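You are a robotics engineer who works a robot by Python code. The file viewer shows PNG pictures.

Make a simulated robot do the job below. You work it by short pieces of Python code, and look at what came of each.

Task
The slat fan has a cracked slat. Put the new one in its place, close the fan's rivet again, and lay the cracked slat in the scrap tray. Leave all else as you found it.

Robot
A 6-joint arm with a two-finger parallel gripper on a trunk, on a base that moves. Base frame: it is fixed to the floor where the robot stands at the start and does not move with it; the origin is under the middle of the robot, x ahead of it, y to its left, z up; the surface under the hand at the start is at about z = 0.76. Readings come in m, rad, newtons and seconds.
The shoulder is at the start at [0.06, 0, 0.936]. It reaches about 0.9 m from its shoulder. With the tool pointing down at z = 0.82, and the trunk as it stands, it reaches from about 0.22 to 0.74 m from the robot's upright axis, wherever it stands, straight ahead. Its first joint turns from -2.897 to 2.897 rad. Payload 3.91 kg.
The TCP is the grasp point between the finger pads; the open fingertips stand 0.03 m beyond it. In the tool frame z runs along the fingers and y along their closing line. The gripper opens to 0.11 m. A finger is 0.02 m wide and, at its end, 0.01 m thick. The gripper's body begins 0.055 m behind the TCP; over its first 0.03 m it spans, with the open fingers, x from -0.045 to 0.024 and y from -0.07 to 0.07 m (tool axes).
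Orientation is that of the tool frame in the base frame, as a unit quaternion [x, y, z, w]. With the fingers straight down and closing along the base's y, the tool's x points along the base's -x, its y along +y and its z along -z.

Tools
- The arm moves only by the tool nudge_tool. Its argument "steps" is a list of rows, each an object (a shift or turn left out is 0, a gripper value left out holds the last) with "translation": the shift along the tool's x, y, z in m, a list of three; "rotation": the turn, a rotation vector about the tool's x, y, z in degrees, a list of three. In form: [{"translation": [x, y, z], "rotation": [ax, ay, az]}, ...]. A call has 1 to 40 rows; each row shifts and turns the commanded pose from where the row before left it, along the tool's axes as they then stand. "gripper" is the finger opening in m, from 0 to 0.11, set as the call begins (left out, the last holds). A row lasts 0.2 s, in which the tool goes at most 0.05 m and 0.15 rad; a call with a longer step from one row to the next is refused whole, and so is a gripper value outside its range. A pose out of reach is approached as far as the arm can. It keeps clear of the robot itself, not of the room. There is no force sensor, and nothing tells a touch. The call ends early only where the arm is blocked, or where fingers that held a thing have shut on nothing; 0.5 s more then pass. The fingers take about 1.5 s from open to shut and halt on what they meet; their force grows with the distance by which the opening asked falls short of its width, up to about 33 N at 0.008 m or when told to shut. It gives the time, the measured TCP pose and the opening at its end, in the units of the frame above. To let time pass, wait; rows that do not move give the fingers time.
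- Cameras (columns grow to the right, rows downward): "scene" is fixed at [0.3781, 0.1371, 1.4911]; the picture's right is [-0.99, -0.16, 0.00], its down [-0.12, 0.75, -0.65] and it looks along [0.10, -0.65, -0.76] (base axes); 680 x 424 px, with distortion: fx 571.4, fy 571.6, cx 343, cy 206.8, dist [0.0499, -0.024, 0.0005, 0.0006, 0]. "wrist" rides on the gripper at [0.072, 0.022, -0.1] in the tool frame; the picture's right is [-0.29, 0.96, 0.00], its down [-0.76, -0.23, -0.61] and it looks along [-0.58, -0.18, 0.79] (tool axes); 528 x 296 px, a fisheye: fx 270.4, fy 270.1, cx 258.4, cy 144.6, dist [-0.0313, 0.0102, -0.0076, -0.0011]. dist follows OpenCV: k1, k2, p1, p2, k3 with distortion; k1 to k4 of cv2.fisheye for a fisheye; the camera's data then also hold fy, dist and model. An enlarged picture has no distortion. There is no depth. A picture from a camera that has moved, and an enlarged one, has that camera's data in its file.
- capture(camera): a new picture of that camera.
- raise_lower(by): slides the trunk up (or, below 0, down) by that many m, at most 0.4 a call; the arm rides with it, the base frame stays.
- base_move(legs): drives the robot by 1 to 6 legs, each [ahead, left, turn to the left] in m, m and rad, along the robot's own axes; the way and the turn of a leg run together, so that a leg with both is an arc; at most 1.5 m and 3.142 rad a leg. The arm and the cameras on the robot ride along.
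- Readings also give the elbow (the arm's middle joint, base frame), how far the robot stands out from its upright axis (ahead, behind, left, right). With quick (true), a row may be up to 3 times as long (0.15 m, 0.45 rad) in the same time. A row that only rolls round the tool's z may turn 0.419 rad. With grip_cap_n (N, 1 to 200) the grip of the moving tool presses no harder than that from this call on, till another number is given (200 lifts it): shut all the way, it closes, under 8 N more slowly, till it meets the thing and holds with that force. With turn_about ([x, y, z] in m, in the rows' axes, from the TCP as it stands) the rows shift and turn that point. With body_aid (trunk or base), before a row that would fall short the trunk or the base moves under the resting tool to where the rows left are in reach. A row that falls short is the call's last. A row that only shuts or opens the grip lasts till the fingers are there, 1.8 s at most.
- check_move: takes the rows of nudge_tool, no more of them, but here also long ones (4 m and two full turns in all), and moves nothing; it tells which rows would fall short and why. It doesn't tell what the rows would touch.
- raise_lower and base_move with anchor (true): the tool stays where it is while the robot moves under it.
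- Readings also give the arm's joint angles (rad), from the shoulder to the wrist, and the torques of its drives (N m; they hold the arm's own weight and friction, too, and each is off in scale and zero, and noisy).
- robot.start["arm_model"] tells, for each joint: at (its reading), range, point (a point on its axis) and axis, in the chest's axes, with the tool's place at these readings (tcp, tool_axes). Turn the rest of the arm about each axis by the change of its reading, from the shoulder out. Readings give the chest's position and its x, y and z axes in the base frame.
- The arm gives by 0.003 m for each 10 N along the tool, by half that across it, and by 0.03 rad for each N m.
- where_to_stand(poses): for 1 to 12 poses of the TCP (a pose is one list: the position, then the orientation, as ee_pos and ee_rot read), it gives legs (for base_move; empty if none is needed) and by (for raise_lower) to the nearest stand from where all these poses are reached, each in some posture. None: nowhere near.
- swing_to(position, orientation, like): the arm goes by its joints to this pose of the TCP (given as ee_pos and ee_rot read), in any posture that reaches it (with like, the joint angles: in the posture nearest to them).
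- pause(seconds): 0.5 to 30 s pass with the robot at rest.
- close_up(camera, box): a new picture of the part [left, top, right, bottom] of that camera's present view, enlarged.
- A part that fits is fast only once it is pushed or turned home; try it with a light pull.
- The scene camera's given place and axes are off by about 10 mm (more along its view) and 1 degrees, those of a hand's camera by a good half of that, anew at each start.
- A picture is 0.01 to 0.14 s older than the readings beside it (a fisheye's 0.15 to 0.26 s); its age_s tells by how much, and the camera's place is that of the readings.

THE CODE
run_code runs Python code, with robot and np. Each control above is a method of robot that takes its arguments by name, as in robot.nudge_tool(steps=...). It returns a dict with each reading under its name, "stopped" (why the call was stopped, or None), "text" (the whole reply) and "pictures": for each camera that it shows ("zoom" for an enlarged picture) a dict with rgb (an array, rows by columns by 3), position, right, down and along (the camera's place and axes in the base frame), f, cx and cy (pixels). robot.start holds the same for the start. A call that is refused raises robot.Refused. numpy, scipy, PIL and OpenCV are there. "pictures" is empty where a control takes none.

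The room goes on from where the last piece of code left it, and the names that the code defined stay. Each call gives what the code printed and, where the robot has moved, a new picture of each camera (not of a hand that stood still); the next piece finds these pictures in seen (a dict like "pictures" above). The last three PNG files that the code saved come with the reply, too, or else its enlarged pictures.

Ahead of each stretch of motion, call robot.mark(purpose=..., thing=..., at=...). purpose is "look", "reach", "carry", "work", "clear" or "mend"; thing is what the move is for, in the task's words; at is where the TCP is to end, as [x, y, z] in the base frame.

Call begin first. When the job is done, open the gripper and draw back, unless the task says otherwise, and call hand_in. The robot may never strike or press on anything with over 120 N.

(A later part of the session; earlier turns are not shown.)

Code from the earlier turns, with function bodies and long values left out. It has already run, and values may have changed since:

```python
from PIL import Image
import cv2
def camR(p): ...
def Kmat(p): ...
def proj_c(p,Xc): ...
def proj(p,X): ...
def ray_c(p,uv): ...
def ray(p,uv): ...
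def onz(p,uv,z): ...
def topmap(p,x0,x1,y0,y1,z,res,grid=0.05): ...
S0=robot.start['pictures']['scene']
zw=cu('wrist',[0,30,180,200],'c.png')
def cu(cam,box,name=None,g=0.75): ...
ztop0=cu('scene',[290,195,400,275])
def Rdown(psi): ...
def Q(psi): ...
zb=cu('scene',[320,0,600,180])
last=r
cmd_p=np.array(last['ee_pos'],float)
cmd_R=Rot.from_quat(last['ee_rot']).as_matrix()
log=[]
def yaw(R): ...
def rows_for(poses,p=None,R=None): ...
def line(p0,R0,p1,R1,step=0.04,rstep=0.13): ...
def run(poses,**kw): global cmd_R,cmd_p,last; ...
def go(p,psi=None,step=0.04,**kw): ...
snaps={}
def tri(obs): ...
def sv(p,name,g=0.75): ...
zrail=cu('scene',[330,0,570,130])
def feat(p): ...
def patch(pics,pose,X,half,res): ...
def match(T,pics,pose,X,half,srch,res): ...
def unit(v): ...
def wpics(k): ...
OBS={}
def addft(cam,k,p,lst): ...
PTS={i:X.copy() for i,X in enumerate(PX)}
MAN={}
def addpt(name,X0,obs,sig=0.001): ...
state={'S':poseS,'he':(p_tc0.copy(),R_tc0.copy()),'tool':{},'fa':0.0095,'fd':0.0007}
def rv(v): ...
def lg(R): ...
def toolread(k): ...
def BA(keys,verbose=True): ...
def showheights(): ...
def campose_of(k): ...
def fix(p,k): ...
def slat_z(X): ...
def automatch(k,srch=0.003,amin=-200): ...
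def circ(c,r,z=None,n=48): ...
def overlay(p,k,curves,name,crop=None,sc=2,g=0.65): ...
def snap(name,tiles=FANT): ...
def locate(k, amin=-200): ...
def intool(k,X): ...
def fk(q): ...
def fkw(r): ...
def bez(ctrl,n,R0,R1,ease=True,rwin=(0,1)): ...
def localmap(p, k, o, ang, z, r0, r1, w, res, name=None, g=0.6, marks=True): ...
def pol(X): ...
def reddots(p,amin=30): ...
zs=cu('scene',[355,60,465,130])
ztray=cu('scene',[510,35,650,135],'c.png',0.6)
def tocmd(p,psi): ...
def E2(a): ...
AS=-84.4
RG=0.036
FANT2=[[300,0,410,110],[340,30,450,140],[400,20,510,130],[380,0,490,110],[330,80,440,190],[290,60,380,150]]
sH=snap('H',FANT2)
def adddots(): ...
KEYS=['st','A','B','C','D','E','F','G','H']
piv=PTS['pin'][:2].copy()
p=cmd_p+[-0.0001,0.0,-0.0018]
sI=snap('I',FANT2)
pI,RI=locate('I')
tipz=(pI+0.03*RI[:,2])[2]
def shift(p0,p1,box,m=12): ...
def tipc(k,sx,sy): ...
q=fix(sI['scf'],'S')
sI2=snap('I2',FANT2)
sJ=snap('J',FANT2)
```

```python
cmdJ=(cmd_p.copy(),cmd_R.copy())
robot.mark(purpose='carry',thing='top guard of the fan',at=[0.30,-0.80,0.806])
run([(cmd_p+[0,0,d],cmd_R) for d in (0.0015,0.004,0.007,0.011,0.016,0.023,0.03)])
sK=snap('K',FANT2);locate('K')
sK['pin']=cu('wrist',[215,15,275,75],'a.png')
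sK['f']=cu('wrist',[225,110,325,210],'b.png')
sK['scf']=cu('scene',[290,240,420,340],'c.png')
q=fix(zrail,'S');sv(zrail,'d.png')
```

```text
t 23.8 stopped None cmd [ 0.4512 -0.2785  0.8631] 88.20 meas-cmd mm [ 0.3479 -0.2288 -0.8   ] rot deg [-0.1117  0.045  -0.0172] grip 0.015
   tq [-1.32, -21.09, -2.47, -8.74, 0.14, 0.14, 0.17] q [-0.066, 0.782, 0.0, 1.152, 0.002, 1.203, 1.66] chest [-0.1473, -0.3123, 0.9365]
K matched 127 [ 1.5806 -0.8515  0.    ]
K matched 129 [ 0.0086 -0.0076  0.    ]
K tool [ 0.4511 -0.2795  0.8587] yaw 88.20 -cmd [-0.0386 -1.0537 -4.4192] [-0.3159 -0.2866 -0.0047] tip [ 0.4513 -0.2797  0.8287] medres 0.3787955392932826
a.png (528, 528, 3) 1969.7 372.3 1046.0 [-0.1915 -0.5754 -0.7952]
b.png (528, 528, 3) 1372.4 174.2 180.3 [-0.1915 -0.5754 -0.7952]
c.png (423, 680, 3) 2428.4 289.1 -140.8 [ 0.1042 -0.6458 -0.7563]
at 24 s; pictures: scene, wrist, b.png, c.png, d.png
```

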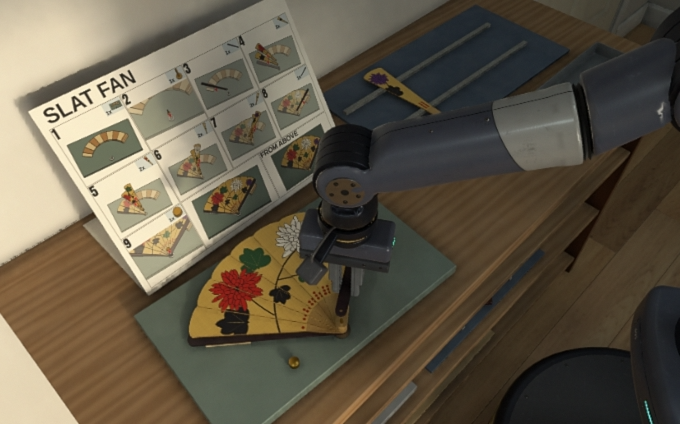

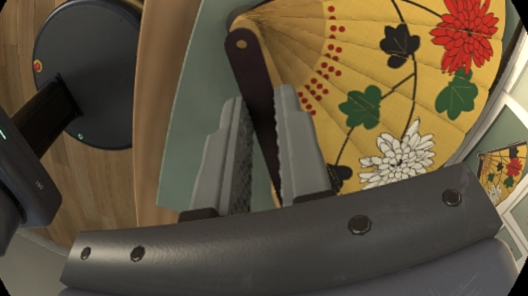

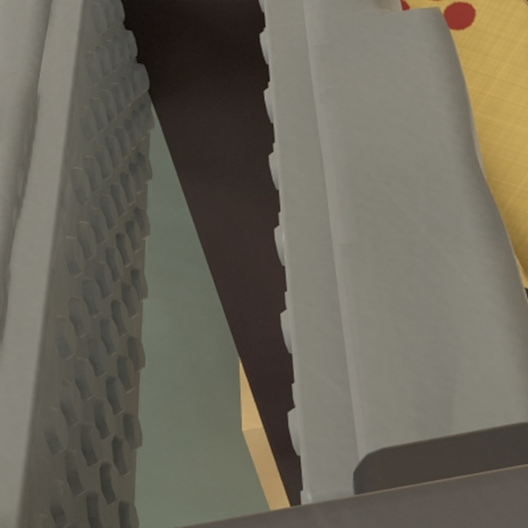

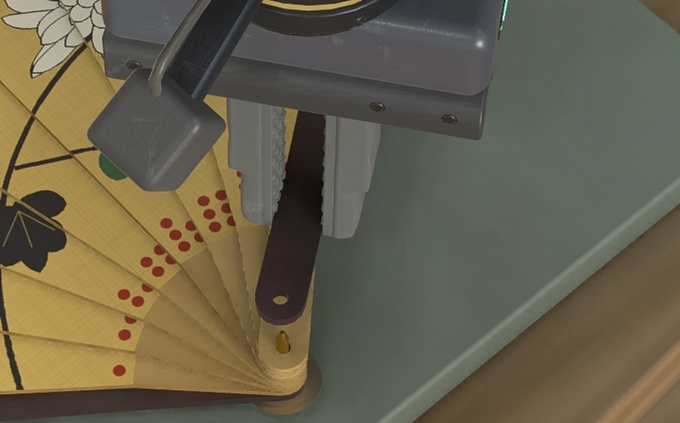

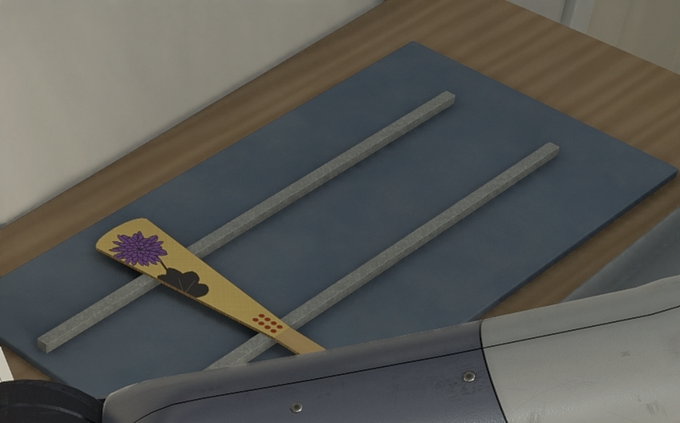

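```python
sv(sK['pin'],'a.png')
# flower centre on the cracked slat -> slat coordinates
fc=onz(fix(ztop0,'S'),[352,131.5],0.8013)[0];print(pol(fc))
for z in(0.772,0.776,0.780):
    P=onz(fix(zs,'S'),[[570.3,361.5],[153.5,114]],z);print(z,P[0],np.linalg.norm(P[1]-P[0]),np.degrees(np.arctan2(*(P[1]-P[0])[1::-1])))
RP=onz(fix(zb,'S'),[[71,260],[408,56],[158,320],[494,98]],0.774);print(RP)
av=np.degrees(np.arctan2(*(RP[2]-RP[3]+RP[0]-RP[1])[1::-1]));Vv=E2(av);Uu=E2(av-90);print(av)
def UV(X): X=np.atleast_2d(X)[:,:2];return np.c_[X@Uu,X@Vv]
def XY(u,v): return u*Uu+v*Vv
print('rails uv',UV(RP));P=onz(fix(zs,'S'),[[570.3,361.5],[153.5,114],[60,108],[167,47]],0.776);print('slat',UV(P))
print('sheet foot',UV(onz(fix(S0,'S'),[[347,156],[149,296]],0.762)))
for z in (0.9,0.95,1.0): print('sheet top',z,UV(onz(fix(S0,'S'),[[284,0]],z)))
print('mat',UV(onz(fix(zb,'S'),[[222,386],[378,12],[590,115]],0.766)))
print('table back',UV(onz(fix(zb,'S'),[[60,163],[300,8]],0.762)))
print('tray rim',UV(onz(fix(ztray,'S'),[[101,280],[413,32],[590,108],[279,378]],0.787)))
print('tray foot',UV(onz(fix(ztray,'S'),[[87,331],[255,422],[568,158]],0.762)))
print('piv',UV(piv))
```

```text
[[181.3296 -83.0404]]
0.772 [ 0.328  -0.7287  0.772 ] 0.1808415589886129 -35.5048260193771
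0.776 [ 0.3283 -0.7239  0.776 ] 0.179839246949325 -35.50482601937711
0.78 [ 0.3287 -0.719   0.78  ] 0.17883693491003702 -35.5048260193771
[[ 0.5271 -0.718   0.774 ]
 [ 0.2549 -1.0796  0.774 ]
 [ 0.4472 -0.6576  0.774 ]
 [ 0.1747 -1.0205  0.774 ]]
53.0655455005975
rails uv [[ 0.8527 -0.2572]
 [ 0.8525 -0.7097]
 [ 0.7526 -0.257 ]
 [ 0.7528 -0.7108]]
slat [[ 0.6974 -0.3813]
 [ 0.8772 -0.3768]
 [ 0.9013 -0.3559]
 [ 0.9008 -0.4076]]
sheet foot [[ 0.7681 -0.182 ]
 [ 0.7523  0.2383]]
sheet top 0.9 [[ 1.0725 -0.2967]]
sheet top 0.95 [[ 1.0009 -0.2426]]
sheet top 1.0 [[ 0.9294 -0.1884]]
mat [[ 0.6732 -0.2458]
 [ 0.9313 -0.7656]
 [ 0.6807 -0.7651]]
table back [[ 0.9687 -0.3533]
 [ 0.9952 -0.7187]]
tray rim [[ 0.6268 -0.5162]
 [ 0.6353 -0.8009]
 [ 0.5403 -0.8058]
 [ 0.5333 -0.5169]]
tray foot [[ 0.6236 -0.5108]
 [ 0.5351 -0.5136]
 [ 0.5378 -0.7988]]
piv [[0.5084 0.076 ]]
at 24 s; pictures: a.png
```

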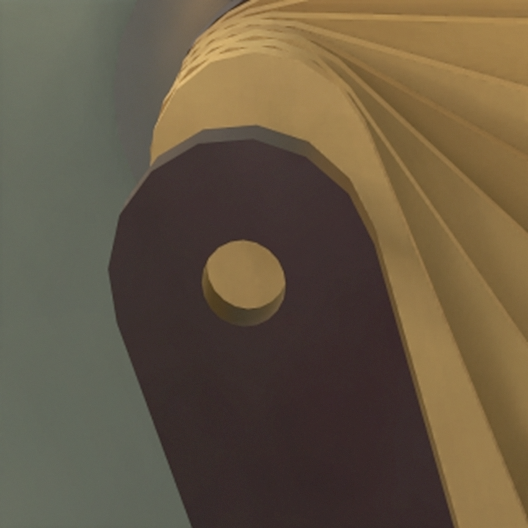

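```python
def P3(u,v,z): return np.r_[XY(u,v),z]
AU=av-90
pr,Rr=tocmd(P3(0.726,-0.305,0.832),AU+180)
path=bez([cmd_p,P3(0.53,-0.1,0.89),P3(0.58,-0.29,0.885),P3(0.726,-0.305,0.885),pr],14,cmd_R,Rr,rwin=(0.2,0.92))+[(pr,Rr)]*2
for p,R in path: print(UV(p)[0],round(p[2],3),'tip',UV(p-0.176*R[:,0])[0])
print(max(np.linalg.norm(r['translation']) for r in rows_for(path)))
print(robot.check_move(steps=rows_for(path))['text'])
```

```text
[0.5283 0.0357] 0.865 tip [ 0.6295 -0.1083]
[0.5294 0.014 ] 0.869 tip [ 0.6307 -0.1299]
[ 0.5321 -0.0149] 0.872 tip [ 0.6334 -0.1589]
[ 0.5372 -0.0497] 0.876 tip [ 0.6423 -0.1908]
[ 0.5457 -0.0883] 0.879 tip [ 0.6665 -0.2163]
[ 0.5582 -0.1291] 0.881 tip [ 0.6941 -0.2409]
[ 0.5753 -0.1698] 0.882 tip [ 0.7246 -0.263 ]
[ 0.5971 -0.2082] 0.882 tip [ 0.7573 -0.2812]
[ 0.6232 -0.2419] 0.881 tip [ 0.7912 -0.2942]
[ 0.6519 -0.2689] 0.877 tip [ 0.8249 -0.3013]
[ 0.6808 -0.288 ] 0.87 tip [ 0.8562 -0.3023]
[ 0.7059 -0.299 ] 0.86 tip [ 0.8819 -0.2987]
[ 0.7218 -0.303 ] 0.846 tip [ 0.8978 -0.3027]
[ 0.7252 -0.3031] 0.833 tip [ 0.9012 -0.3028]
[ 0.7252 -0.3031] 0.833 tip [ 0.9012 -0.3028]
[ 0.7252 -0.3031] 0.833 tip [ 0.9012 -0.3028]
0.044159870931042434
every row is in reach
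at 24 s; pictures: scene, wrist
```

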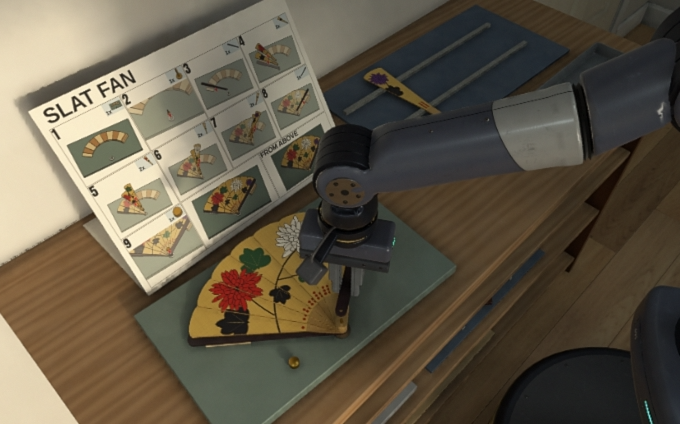

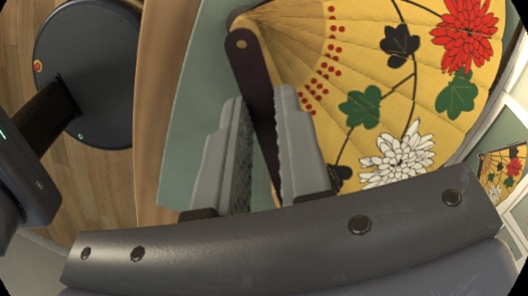

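```python
run(path)
sL=snap('L',[])
sL['pin']=cu('wrist',[215,15,275,75])
print(shift(sK['pin'],sL['pin'],[170,210,320,360]))
sL['slat']=cu('wrist',[80,50,190,160],'a.png')
sL['rail']=cu('wrist',[280,70,380,170],'b.png')
sL['sc']=cu('scene',[325,60,455,150],'c.png')
```

```text
t 27.7 stopped None cmd [ 0.3975 -0.678   0.8334] 143.17 meas-cmd mm [ 2.266  -1.7522 -1.    ] rot deg [ 0.0575  0.105  -0.0006] grip 0.015
   tq [-1.48, -25.19, -1.99, -8.67, -0.03, 0.09, 0.14] q [0.641, 1.011, 0.0, 0.824, 0.002, 1.309, -0.003] chest [-0.1476, -0.3136, 0.9359]
(array([0.2945, 0.169 ]), np.float32(0.8324339))
a.png (528, 528, 3) 912.2 764.2 435.4 [ 0.3579 -0.4872 -0.7966]
b.png (528, 528, 3) 1254.3 -101.1 393.3 [ 0.3579 -0.4872 -0.7966]
c.png (423, 680, 3) 2696.7 118.9 690.5 [ 0.1042 -0.6458 -0.7563]
at 28 s; pictures: scene, wrist, a.png, b.png, c.png
```

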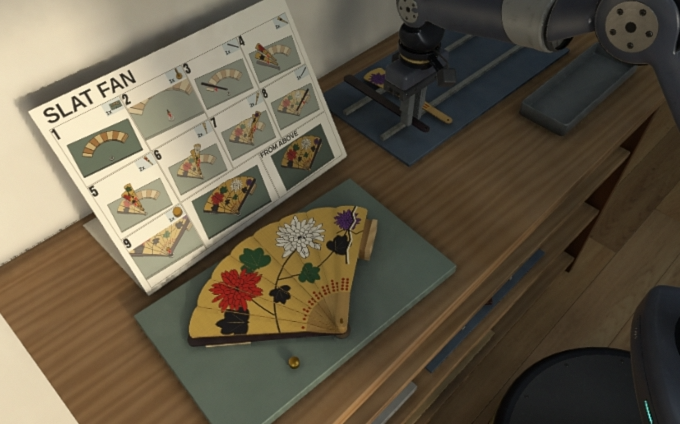

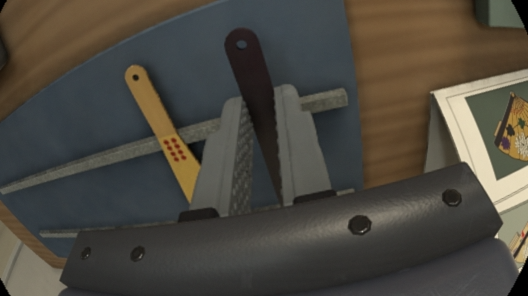

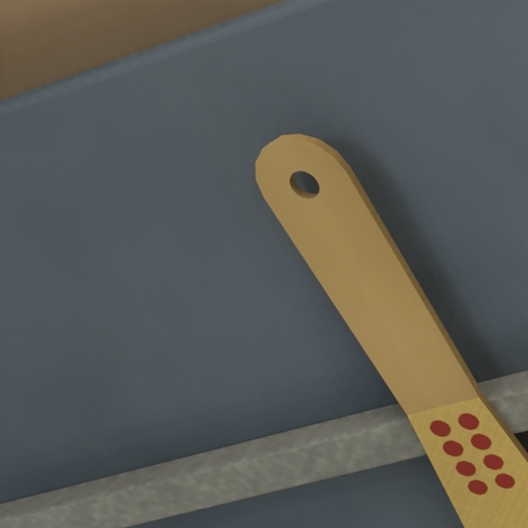

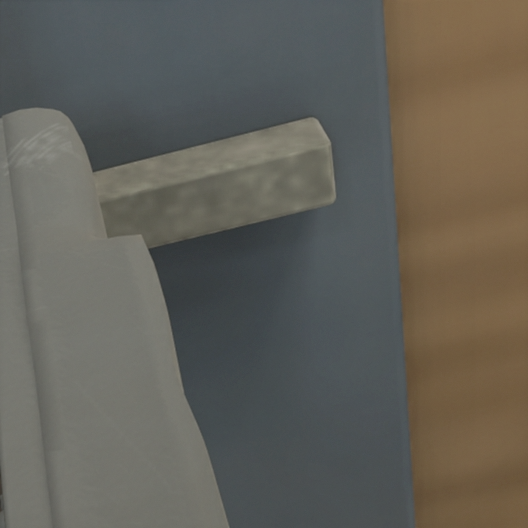

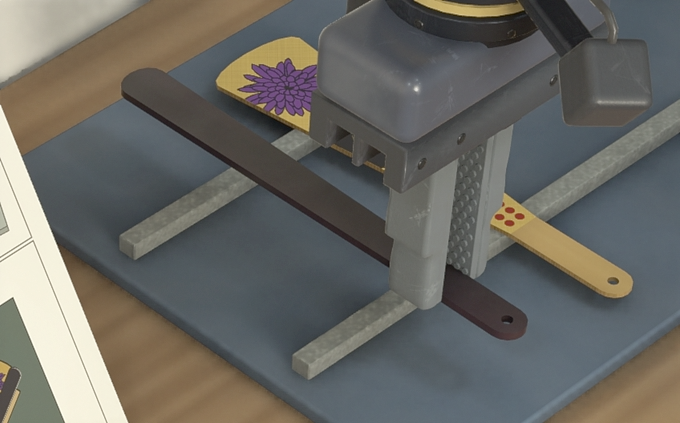

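```python
state['tool']['L']=toolread('L')
dS=reddots(zs)[:,:2];dW=reddots(sL['slat'])
dW=dW[(dW[:,1]>400)][:,:2]
XS=onz(fix(zs,'S'),dS,0.775);XW=onz(fix(sL['slat'],'L'),dW,0.775)
o=XW.mean(0)-XS.mean(0);print(o,len(dW))
for j in range(8):
    m=np.linalg.norm(XW-o-XS[j],axis=1).argmin()
    addpt('n%d'%j,XS[j],[('S',zs,dS[j]),('L',sL['slat'],dW[m])]);MAN[('S','n%d'%j)]=0.00015;MAN[('L','n%d'%j)]=0.0005
addpt('nhole',[0.328,-0.724,0.776],[('S',zs,[570.3,361.5]),('L',sL['slat'],[304.7,185])])
addpt('railend',[0.447,-0.657,0.774],[('S',sL['sc'],[307,363]),('L',sL['rail'],[330,146])])
addft('s','L',sL['sc'],[(1,-1,472,280)])
addft('w','J',sJ['f'],[(1,-1,170,147),(1,1,334,102)]);addft('s','J',sJ['scf'],[(1,1,299,171),(1,-1,381,190)])
KEYS+=['J','L']
import io,contextlib
def BAq(show):
    b=io.StringIO()
    with contextlib.redirect_stdout(b): BA(KEYS)
    for l in b.getvalue().splitlines():
        if l.split()[0] in show+['n','S','he']: print(l.replace('np.float64',''))
BAq(['J','L','pin','nhole','railend']+['n%d'%j for j in range(8)])
piv=PTS['pin'][:2].copy()
print([round(np.linalg.norm(PTS['n%d'%j]-PTS['nhole'])*1000,2) for j in range(8)])
print('TCP uv',UV(state['tool']['L'][0]),'railend',UV(PTS['railend']),'nhole',UV(PTS['nhole']))
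zc0=cu('scene',[290,195,400,275],'a.png');zc1=cu('scene',[290,260,400,340],'b.png');zcap=cu('scene',[260,335,330,385])
zfan1=cu('scene',[180,195,400,355])
im=np.vstack([localmap(p,k,piv,AS,0.8012,-0.015,0.225,0.05,0.00022) for p,k in[(zfan1,'S'),(zc1,'S')]])
Image.fromarray(im).save('c.png')
```

```text
[0.0005 0.0035 0.    ] 8
n obs 1040 median res 0.21472242881761225 ft rms 0.886848591613301
S [8.2004 3.2665 2.4619] [-0.0293 -0.2214 -0.6298] sd [1.4336 1.0263 1.7554]
he [-4.4356 -3.165   8.1508] [-0.226  -0.2294 -0.8851] sd [0.2418 0.2457 0.3047] [0.0997 0.0947 0.065 ] fa,fd 0.00966935987020966 0.0007777692069520243
J [ 0.4509 -0.2807  0.8315] -read [0.5454 0.1353 0.0892] -cmd [-0.2221 -2.2432 -1.5639] [-0.0717 -0.005  -0.036 ]
L [ 0.3988 -0.6804  0.8322] -read [-0.2658 -0.4893  0.5482] -cmd [ 1.2933 -2.3679 -1.1923] [ 0.0193  0.1497 -0.0471]
pin [ 0.452  -0.2447  0.8119] sd [0.2457 0.3601 0.8226] [(0.3), (0.1)]
n0 [ 0.3822 -0.7659  0.7761] sd [0.583 1.494 1.471] [(0.1), (0.1)]
n1 [ 0.386  -0.7607  0.7761] sd [0.5798 1.3355 1.3426] [(0.3), (0.2)]
n2 [ 0.3779 -0.7629  0.7759] sd [0.5751 1.503  1.505 ] [(0.1), (0.1)]
n3 [ 0.3817 -0.7576  0.776 ] sd [0.5719 1.3377 1.3675] [(0.0), (0.0)]
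n4 [ 0.3734 -0.7596  0.7758] sd [0.5673 1.4916 1.5207] [(0.2), (0.1)]
n5 [ 0.3773 -0.7543  0.776 ] sd [0.564  1.3294 1.3838] [(0.2), (0.1)]
n6 [ 0.369  -0.7562  0.7759] sd [0.5607 1.4586 1.5136] [(0.3), (0.2)]
n7 [ 0.3729 -0.751   0.7761] sd [0.5569 1.3042 1.3809] [(0.1), (0.0)]
nhole [ 0.3285 -0.7215  0.7763] sd [0.6008 1.1624 1.4044] [(0.4), (0.2)]
railend [ 0.4439 -0.6518  0.7747] sd [0.7536 0.6604 1.1752] [(2.7), (0.4)]
[np.float64(69.69), np.float64(69.62), np.float64(64.4), np.float64(64.32), np.float64(58.86), np.float64(58.71), np.float64(53.36), np.float64(53.23)]
TCP uv [[ 0.7277 -0.3042]] railend [[ 0.7465 -0.2543]] nhole [[ 0.6962 -0.3793]]
a.png (423, 680, 3) 3028.6 329.5 62.4 [ 0.1042 -0.6458 -0.7563]
b.png (423, 680, 3) 3037.9 329.2 -282.4 [ 0.1042 -0.6458 -0.7563]
at 28 s; pictures: a.png, b.png, c.png
```

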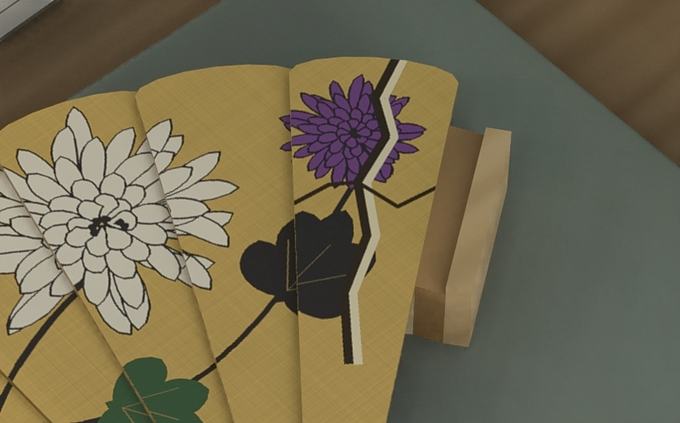

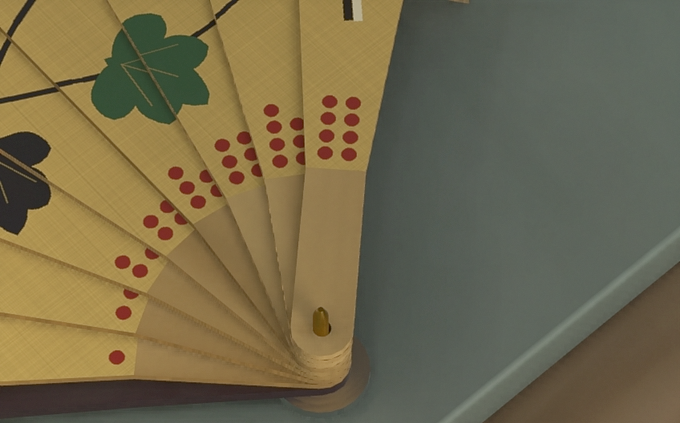

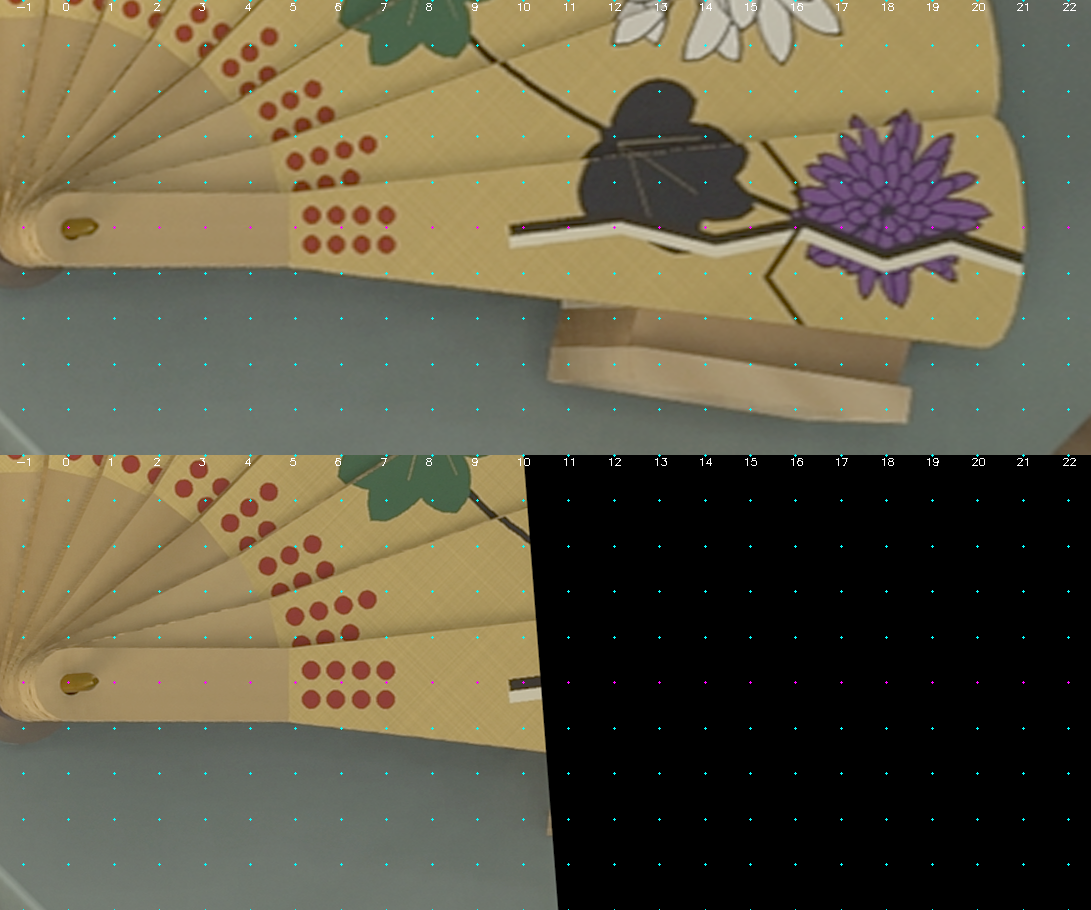

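```python
run([(cmd_p-[0,0,d],cmd_R) for d in (0.009,0.018,0.024,0.0272,0.0272)])
cmdM=(cmd_p.copy(),cmd_R.copy())
zM0=cu('scene',[335,70,445,145])
robot.mark(purpose='clear',thing='top guard of the fan',at=(cmd_p+[0,0,0.03]).tolist())
run([(cmd_p,cmd_R)],gripper=0.026)
sM=snap('M',[])
sM['pin']=cu('wrist',[215,15,275,75],'a.png')
print(shift(sK['pin'],sM['pin'],[170,210,320,360],30))
sM['slat']=cu('wrist',[60,70,180,190],'b.png')
sM['f']=cu('wrist',[210,70,310,170])
sM['sc']=cu('scene',[335,70,445,145],'c.png')
```

```text
t 28.8 stopped None cmd [ 0.3975 -0.678   0.8062] 143.17 meas-cmd mm [ 2.966  -1.3522 -1.    ] rot deg [-0.0874  0.0325 -0.0008] grip 0.015
   tq [-1.69, -23.64, -1.92, -7.11, 0.08, 0.23, 0.13] q [0.639, 1.04, 0.0, 0.853, 0.002, 1.248, -0.003] chest [-0.1476, -0.3136, 0.936]
t 29.4 stopped None cmd [ 0.3975 -0.678   0.8062] 143.17 meas-cmd mm [ 2.266  -0.9522 -1.3   ] rot deg [-0.0874  0.0325 -0.0008] grip 0.0258
   tq [-1.75, -24.69, -1.75, -8.82, 0.08, 0.15, 0.13] q [0.639, 1.04, 0.0, 0.857, 0.002, 1.244, -0.003] chest [-0.1475, -0.3136, 0.9359]
a.png (528, 528, 3) 1969.7 372.3 1046.0 [ 0.3609 -0.487  -0.7953]
(array([ 2.4164, 22.7268]), np.float32(0.45431426))
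b.png (528, 528, 3) 799.2 767.0 322.5 [ 0.3609 -0.487  -0.7953]
c.png (423, 680, 3) 3234.3 74.6 772.0 [ 0.1042 -0.6458 -0.7563]
at 29 s; pictures: scene, wrist, a.png, b.png, c.png
```

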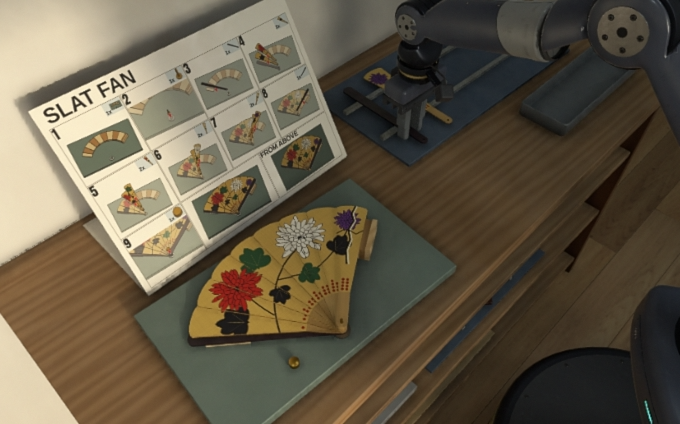

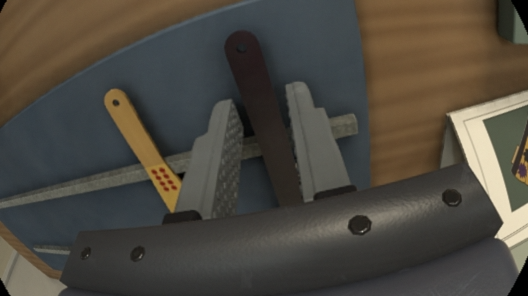

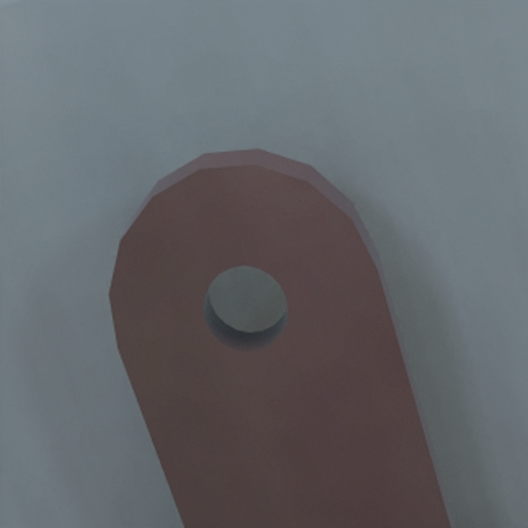

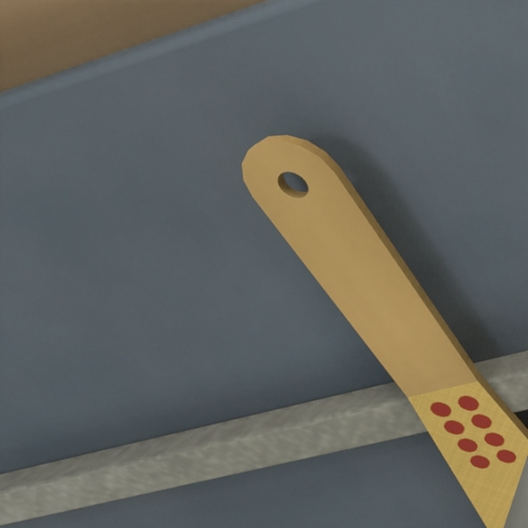

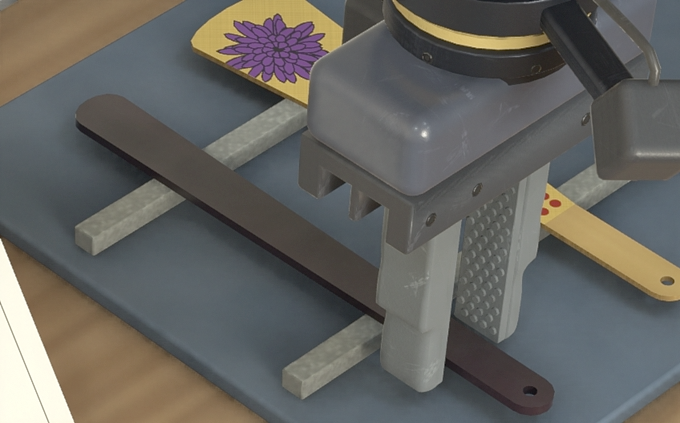

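```python
state['tool']['M']=toolread('M')
def adddotsN(k,p,sel):
    dW=reddots(p);dW=dW[sel(dW)][:,:2];XN=np.array([PTS['n%d'%j] for j in range(8)])
    XW=onz(fix(p,k),dW,0.776);o=XW.mean(0)-XN.mean(0);assert len(dW)==8
    for j in range(8):
        m=np.linalg.norm(XW-o-XN[j],axis=1).argmin();addpt('n%d'%j,None,[(k,p,dW[m])]);MAN[(k,'n%d'%j)]=0.0005
adddotsN('M',sM['slat'],lambda d:d[:,1]>390)
addpt('nhole',None,[('M',sM['slat'],[293,185])]);addft('s','M',sM['sc'],[(1,-1,499,344)])
KEYS+=['M'];BAq(['J','L','M','pin','nhole','n0','n7','d02','d04']);piv=PTS['pin'][:2].copy()
AS=-84.5
OFF=np.array([-0.0004,-0.00225,-0.0014]);ROFF=rv(np.radians([-0.08,0.04,-0.03]))
ps,Rs=tocmd(np.r_[piv+RG*E2(AS)+0.0003*E2(AS-90),0.8302],AS+180)
robot.mark(purpose='reach',thing='cracked slat',at=ps.tolist())
path=bez([cmd_p,cmd_p+[0,0,0.07],cmd_p+[0,0,0.09],ps+[-0.02,-0.05,0.06],ps+[0,0,0.06],ps+[0,0,0.004]],14,cmd_R,Rs,rwin=(0.08,0.9))+[(ps+[0,0,0.001],Rs)]+[(ps,Rs)]*3
print(np.array([p for p,_ in path]))
run(path,gripper=0.0225)
sN=snap('N',FANT2);locate('N',-62)
sN['pin']=cu('wrist',[215,15,275,75],'a.png')
sN['f']=cu('wrist',[210,70,310,170],'b.png')
sN['scf']=cu('scene',[300,280,390,340],'c.png')
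```

```text
n obs 1049 median res 0.2147403170908651 ft rms 0.8776511038760197
S [7.079  4.0544 1.9604] [ 0.051  -0.3037 -0.6641] sd [1.3394 0.8519 1.7404]
he [-4.227  -3.3248  8.1546] [-0.2795 -0.1406 -0.9021] sd [0.2238 0.2309 0.3   ] [0.0934 0.0871 0.0636] fa,fd 0.00968759267373781 0.0007833010035202598
J [ 0.451  -0.2807  0.8316] -read [0.6311 0.103  0.1322] -cmd [-0.1364 -2.2755 -1.5209] [-0.0759 -0.0015 -0.0435]
L [ 0.3995 -0.6809  0.8324] -read [ 0.3948 -0.983   0.7756] -cmd [ 1.9539 -2.8616 -0.9648] [ 0.0268  0.1364 -0.0721]
M [ 0.3988 -0.6787  0.8036] -read [-1.0733  0.627  -0.3625] -cmd [ 1.2263 -0.6881 -2.6266] [-0.064   0.0681 -0.0874]
pin [ 0.452  -0.2447  0.8119] sd [0.2448 0.3589 0.82  ] [(0.3), (0.1)]
d02 [ 0.4615 -0.3078  0.8014] sd [0.2019 0.3212 0.4562] [(0.1), (0.2), (0.5), (0.6)]
d04 [ 0.4754 -0.304   0.7993] sd [0.2475 0.3357 0.5372] [(0.1), (0.1)]
n0 [ 0.383  -0.7664  0.7764] sd [0.4741 1.2151 1.1376] [(0.2), (0.2), (0.2)]
n7 [ 0.3737 -0.7514  0.7765] sd [0.4456 1.1187 1.135 ] [(0.0), (0.1), (0.1)]
nhole [ 0.3293 -0.7222  0.7766] sd [0.4967 1.0651 1.2873] [(0.3), (0.5), (0.6)]
[[ 0.3976 -0.6778  0.8197]
 [ 0.3981 -0.6729  0.8417]
 [ 0.4006 -0.651   0.862 ]
 [ 0.4047 -0.6167  0.8736]
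 [ 0.4096 -0.5764  0.8805]
 [ 0.4152 -0.5327  0.8844]
 [ 0.4212 -0.4873  0.8864]
 [ 0.4275 -0.4419  0.8866]
 [ 0.4338 -0.3981  0.8853]
 [ 0.4402 -0.3576  0.882 ]
 [ 0.4462 -0.322   0.8762]
 [ 0.4517 -0.2941  0.8658]
 [ 0.455  -0.28    0.8489]
 [ 0.4556 -0.2783  0.8356]
 [ 0.4556 -0.2783  0.8326]
 [ 0.4556 -0.2783  0.8316]
 [ 0.4556 -0.2783  0.8316]
 [ 0.4556 -0.2783  0.8316]]
t 33.8 stopped None cmd [ 0.4556 -0.2783  0.8316] 95.47 meas-cmd mm [ 0.4042 -1.1311 -1.4   ] rot deg [ 0.2436  0.0554 -0.1214] grip 0.0227
   tq [-1.13, -22.8, -1.84, -8.17, 0.08, 0.22, 0.12] q [-0.068, 0.84, 0.0, 1.152, 0.0, 1.155, 1.534] chest [-0.1468, -0.3124, 0.9355]
N matched 82 [ 0.6332 -1.5166  0.    ]
N matched 90 [ 0.0035 -0.0011  0.    ]
N tool [ 0.4558 -0.2781  0.8298] yaw 95.67 -cmd [ 0.2455  0.1966 -1.7667] [ 0.0786 -0.1765 -0.1977] tip [ 0.4558 -0.2782  0.7998] medres 0.26116317355384666
a.png (528, 528, 3) 1969.7 372.3 1046.0 [-0.1209 -0.5981 -0.7922]
b.png (528, 528, 3) 1370.7 254.9 395.4 [-0.1209 -0.5981 -0.7922]
c.png (423, 680, 3) 4056.2 325.6 -518.8 [ 0.1042 -0.6458 -0.7563]
at 34 s; pictures: scene, wrist, a.png, b.png, c.png
```

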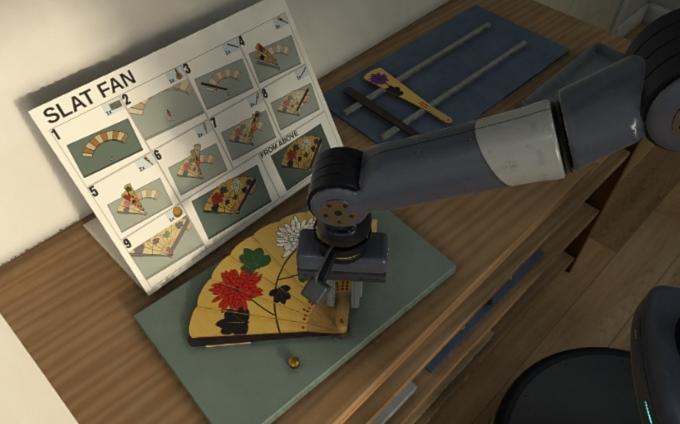

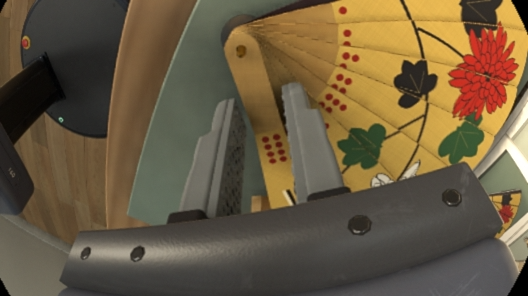

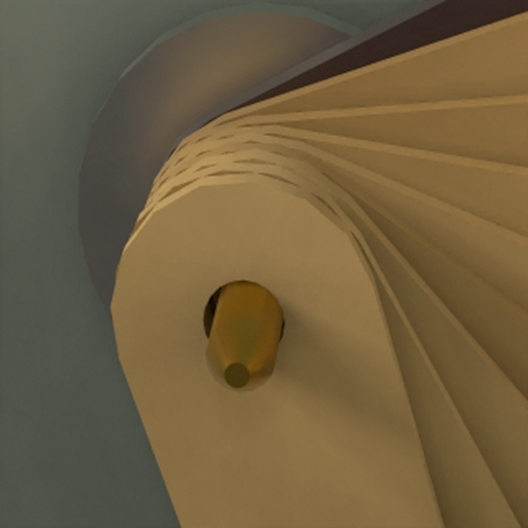

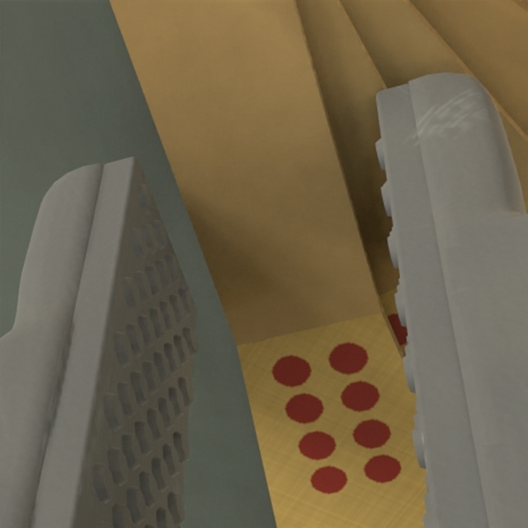

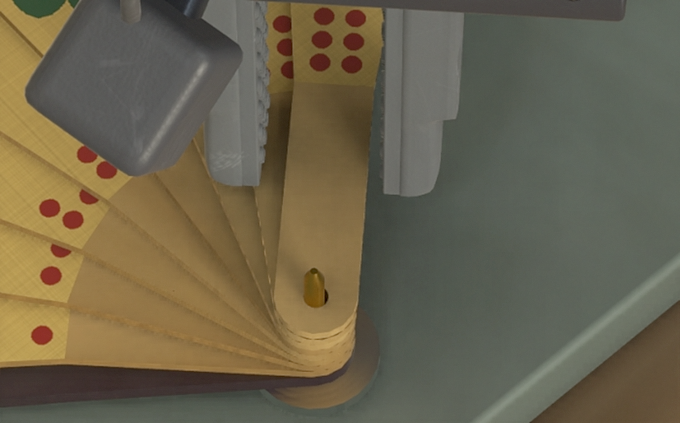

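```python
addpt('pin',None,[('N',sN['pin'],[237,375.5]),('J',sJ['pin'],[231,326.5])],0.0005)
addft('w','N',sN['f'],[(1,-1,135,156),(1,1,375,92)]);addft('s','N',sN['scf'],[(1,1,258,186.5),(1,-1,384,193)])
KEYS+=['N'];BAq(['J','N','pin','cap','d02','d04']);piv=PTS['pin'][:2].copy()
d=reddots(sN['f'],400);print(d)
print(intool('N',onz(fix(sN['f'],'N'),d[:,:2],0.8013))*1000)
print('edges',intool('N',onz(fix(sN['f'],'N'),[[110,0],[238,346],[295,0],[374,317]],0.8013))*1000)
print('pin',intool('N',PTS['pin'])*1000)
print([l[2]['chest axes'][0] for l in log[-6:]])
```

```text
n obs 1141 median res 0.23074390536220155 ft rms 0.9321470182524317
S [7.1667 3.9001 2.2374] [ 0.0395 -0.2985 -0.6619] sd [1.3288 0.8446 1.717 ]
he [-4.2111 -3.2903  8.1835] [-0.2894 -0.153  -0.8929] sd [0.2198 0.2272 0.2939] [0.0925 0.0864 0.0629] fa,fd 0.009677737274868248 0.0007972844323184104
J [ 0.4511 -0.2809  0.8316] -read [ 0.667  -0.0436  0.1897] -cmd [-0.1005 -2.4221 -1.4634] [-0.0613  0.0162 -0.0482]
N [ 0.4559 -0.2783  0.8299] -read [-0.3411  1.3729 -0.6923] -cmd [ 0.2887 -0.0031 -1.6674] [ 0.1031 -0.1085 -0.2126]
cap [ 0.4521 -0.2446  0.8144] sd [0.2122 0.3015 0.4991] [(0.9), (0.3), (0.8), (0.2), (0.2)]
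pin [ 0.452  -0.2447  0.8118] sd [0.2284 0.321  0.7894] [(0.8), (0.9), (2.6), (0.4)]
d02 [ 0.4616 -0.3079  0.8015] sd [0.1936 0.3108 0.4392] [(0.2), (0.2), (0.5), (0.5)]
d04 [ 0.4754 -0.3042  0.7993] sd [0.2403 0.3264 0.5232] [(0.2), (0.2)]
[[348.4002 358.5138 942.    ]
 [291.6518 371.2093 922.    ]
 [360.246  396.3912 882.    ]
 [304.5104 408.4977 863.    ]
 [371.8499 434.0073 826.    ]
 [317.1815 445.5432 810.    ]
 [382.5985 468.8095 782.    ]
 [328.9485 479.8588 758.    ]]
[[-19.3132   2.2348  28.6756]
 [-19.2991  -4.1673  28.6961]
 [-24.7498   2.2351  28.6897]
 [-24.7284  -4.1739  28.7101]
 [-30.3792   2.2179  28.7043]
 [-30.3521  -4.1921  28.7247]
 [-35.8101   2.2027  28.7183]
 [-35.7827  -4.2064  28.7388]]
edges [[ 25.9126  -8.8073  28.5941]
 [-14.4286  -8.844   28.6984]
 [ 21.2553   7.3562  28.5544]
 [-14.7294   6.1784  28.6511]]
pin [33.8101 -0.4583 18.0872]
[[1.0, -0.0062, -0.001], [1.0, -0.0062, -0.001], [1.0, -0.0062, -0.0009], [1.0, -0.0062, -0.0009], [1.0, -0.0062, -0.001], [1.0, -0.0062, -0.0011]]
at 34 s; pictures: none, as the robot has not moved
```

```python
p=cmd_p-0.0006*cmd_R[:,1]
run([(p,cmd_R)])
run([(p,cmd_R)],gripper=0.0)
sO=snap('O',FANT2);locate('O',-62)
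sO['pin']=cu('wrist',[215,15,275,75])
sO['f']=cu('wrist',[210,70,310,170],'a.png')
sO['scf']=cu('scene',[300,280,390,340])
print('pin',intool('O',PTS['pin'])*1000)
cmdO=(cmd_p.copy(),cmd_R.copy())
if 0.0135<last['grip_width']<0.0165:
    robot.mark(purpose='carry',thing='cracked slat',at=P3(0.583,-0.59,0.80).tolist())
    run([(cmd_p+[0,0,d],cmd_R) for d in (0.0015,0.004,0.007,0.011,0.016,0.023,0.03)])
    sP=snap('P',[])
    sP['pin']=cu('wrist',[215,15,275,75],'b.png')
    sP['f']=cu('wrist',[210,70,310,170])
    sP['scf']=cu('scene',[290,240,420,340],'c.png')
    print(reddots(sO['f'],300),reddots(sP['f'],300))
```

```text
t 34.3 stopped None cmd [ 0.455  -0.2783  0.8316] 95.47 meas-cmd mm [ 1.4014 -2.2739 -1.0008] rot deg [ 0.2436  0.0554 -0.1214] grip 0.0227
   tq [-1.22, -22.85, -2.1, -8.38, 0.15, 0.14, 0.11] q [-0.066, 0.84, 0.0, 1.152, 0.0, 1.155, 1.532] chest [-0.1468, -0.3124, 0.9355]
t 34.9 stopped None cmd [ 0.455  -0.2783  0.8316] 95.47 meas-cmd mm [ 1.0014 -2.0739 -0.6008] rot deg [-0.0801  0.0398 -0.2831] grip 0.0147
   tq [-1.76, -21.66, -1.99, -8.1, -0.04, 0.05, 0.21] q [-0.068, 0.834, 0.0, 1.161, 0.0, 1.145, 1.532] chest [-0.1468, -0.3124, 0.9355]
O matched 88 [-0.617  0.309  0.   ]
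O matched 95 [ 0.003  -0.0007  0.    ]
O tool [ 0.4555 -0.2797  0.8307] yaw 95.66 -cmd [ 0.4747 -1.4021 -0.944 ] [-0.3919 -0.1549 -0.1875] tip [ 0.4556 -0.2798  0.8007] medres 0.229472414628266
a.png (528, 528, 3) 1370.7 254.9 395.4 [-0.1159 -0.5952 -0.7952]
pin [35.2358 -0.0805 18.7771]
t 36.6 stopped None cmd [ 0.455  -0.2783  0.8616] 95.47 meas-cmd mm [-1.1986 -0.0739  0.6992] rot deg [-0.0801  0.0398 -0.2831] grip 0.0147
   tq [-1.24, -21.38, -2.36, -8.46, 0.05, 0.1, 0.16] q [-0.068, 0.791, 0.0, 1.136, 0.0, 1.211, 1.532] chest [-0.1469, -0.3124, 0.9355]
b.png (528, 528, 3) 1969.7 372.3 1046.0 [-0.1154 -0.595  -0.7953]
c.png (423, 680, 3) 2428.4 289.1 -140.8 [ 0.1042 -0.6458 -0.7563]
[[295.146  358.7819 596.    ]
 [309.7702 393.3335 877.    ]
 [322.4744 430.746  821.    ]
 [334.2383 465.4067 772.    ]] [[517.7423 112.9016 615.    ]
 [484.0383 141.7816 522.    ]
 [507.9731 172.4109 651.    ]
 [296.9491 356.1106 904.    ]
 [310.0539 393.4319 881.    ]
 [322.8386 430.8739 821.    ]
 [334.6408 465.5698 774.    ]]
at 37 s; pictures: scene, wrist, a.png, b.png, c.png
```

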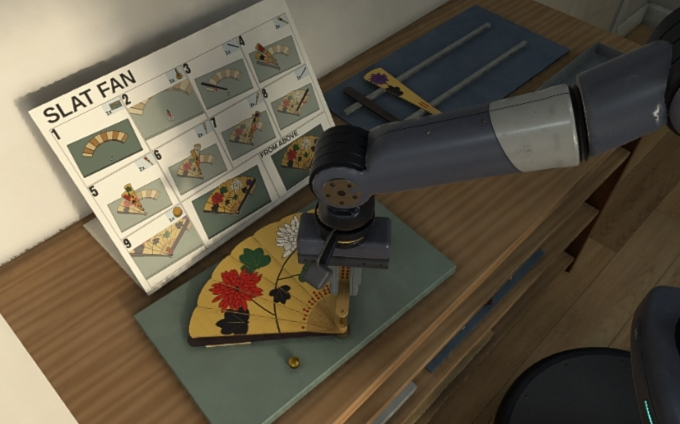

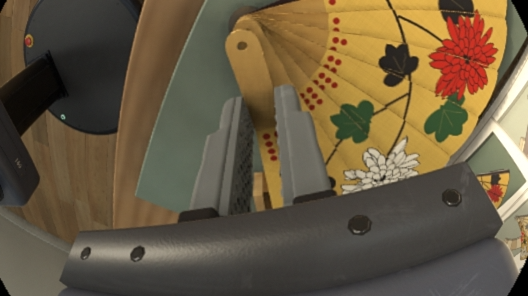

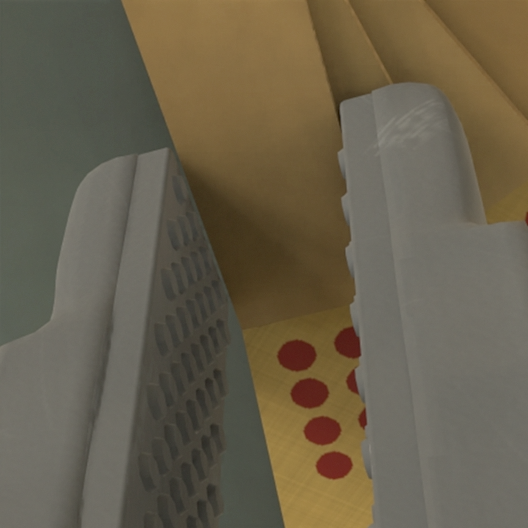

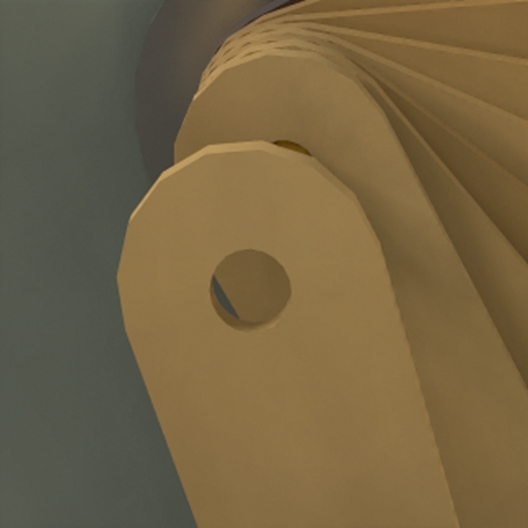

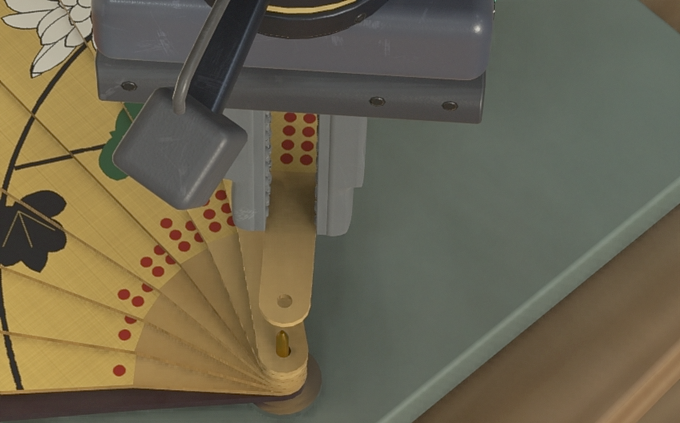

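```python
def toolcam(p):
    q=dict(p);q['position']=state['he'][0];q['right'],q['down'],q['along']=state['he'][1].T;return q
for z in(0.028,0.029,0.030):
    h=onz(toolcam(sP['pin']),[250.5,290.5],z)[0];D=onz(toolcam(sP['f']),reddots(sP['f'],300)[-4:,:2],z)
    print(z,h*1000,D[:,1]*1000,np.linalg.norm(D-h,axis=1)*1000)
sv(sO['pin'],'a.png');sv(sO['scf'],'b.png')
for z in(0.782,0.787,0.792):
    print(z,'tray rim',UV(onz(fix(ztray,'S'),[[101,280],[413,32],[590,108],[279,378]],z)).ravel())
print('tray foot',UV(onz(fix(ztray,'S'),[[87,331],[255,422],[568,158]],0.762)).ravel())
print('inner floor corner',UV(onz(fix(ztray,'S'),[[401,77]],0.765)).ravel())
print(tri([(fix(ztray,'S'),[103,281]),(fix(zw,'st'),[264,319])]),tri([(fix(ztray,'S'),[88,331]),(fix(zw,'st'),[295,300])]))
print('wrist rim',UV(onz(fix(zw,'st'),[[226,203],[262,320],[0,140],[0,262]],0.787)).ravel())
```

```text
0.028 [35.516   0.2253 28.    ] [-2.9414 -2.8974 -2.8908 -2.8893] [52.6001 57.904  63.4458 68.7975]
0.029 [35.2466  0.071  29.    ] [-3.1221 -3.0778 -3.0711 -3.0696] [53.0391 58.3873 63.9753 69.3717]
0.03 [34.9773 -0.0833 30.    ] [-3.3028 -3.2581 -3.2513 -3.2498] [53.4781 58.8706 64.5048 69.9459]
0.782 tray rim [ 0.6301 -0.5205  0.6388 -0.8059  0.5434 -0.8111  0.5361 -0.5214]
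0.787 tray rim [ 0.6272 -0.5144  0.6359 -0.7979  0.5411 -0.803   0.5339 -0.5153]
0.792 tray rim [ 0.6243 -0.5084  0.633  -0.7898  0.5389 -0.7949  0.5317 -0.5092]
tray foot [ 0.624  -0.5091  0.5357 -0.5121  0.5387 -0.796 ]
inner floor corner [ 0.6312 -0.7923]
(array([ 0.192 , -0.7843,  0.7889]), [np.float64(0.4087320986946088), np.float64(0.4087320986947138)]) (array([ 0.1925, -0.7807,  0.7617]), [np.float64(0.9791949399319284), np.float64(0.9791949399319407)])
wrist rim [ 0.532  -0.5146  0.628  -0.5145  0.5369 -0.6282  0.6379 -0.6788]
at 37 s; pictures: a.png, b.png
```

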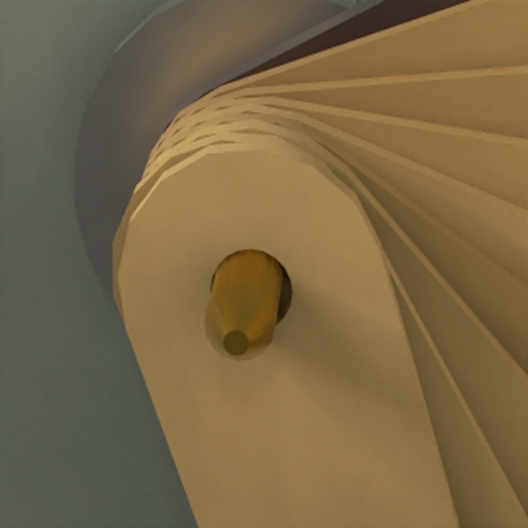

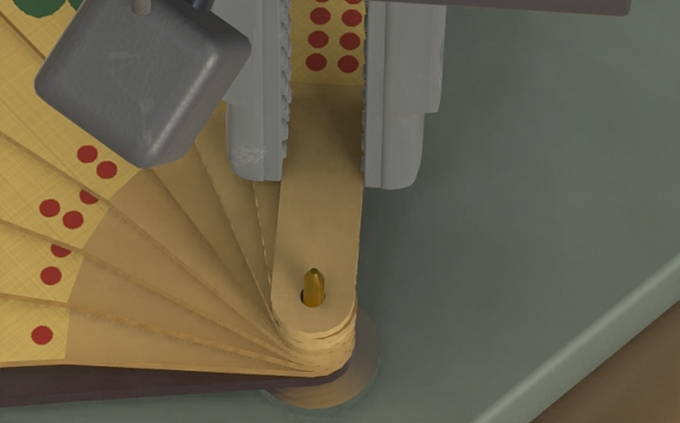

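```python
ptr,Rtr=tocmd(P3(0.5825,-0.591,0.835),av+1.3)
path=bez([cmd_p,cmd_p+[-0.05,-0.08,0.02],ptr+[0.03,0.04,0.05],ptr+[0,0,0.04],ptr],20,cmd_R,Rtr,rwin=(0.0,0.75))+[(ptr,Rtr)]
print(max(np.linalg.norm(r['translation']) for r in rows_for(path)),robot.check_move(steps=rows_for(path))['text'])
run(path)
sQ=snap('Q',[])
sQ['f']=cu('wrist',[210,70,310,170]);print(reddots(sQ['f'],300))
sQ['w2']=cu('wrist',[130,0,380,215],'a.png')
sQ['sc']=cu('scene',[510,20,660,140],'b.png',0.6)
zfan2=cu('scene',[180,195,400,355],'c.png')
```

```text
0.04511170912453248 every row is in reach
t 41.2 stopped None cmd [ 0.1109 -0.8202  0.8364] 54.34 meas-cmd mm [ 0.1266 -3.125   1.2   ] rot deg [-0.1298 -0.1145 -0.4343] grip 0.0147
   tq [-1.73, -22.37, -1.83, -8.3, 0.11, 0.09, 0.17] q [1.192, 0.833, 0.0, 1.147, -0.003, 1.159, 0.991] chest [-0.1482, -0.3136, 0.9366]
[[345.3762 344.2401 404.    ]
 [297.1722 355.6773 897.    ]
 [310.0969 393.4096 841.    ]
 [322.8396 430.9154 792.    ]
 [334.683  465.5121 743.    ]]
a.png (528, 528, 3) 462.7 272.4 349.9 [-0.4824 -0.3752 -0.7915]
b.png (423, 680, 3) 2029.5 -509.1 657.5 [ 0.1042 -0.6458 -0.7563]
c.png (423, 680, 3) 1518.2 480.1 31.3 [ 0.1042 -0.6458 -0.7563]
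at 41 s; pictures: scene, wrist, a.png, b.png, c.png
```

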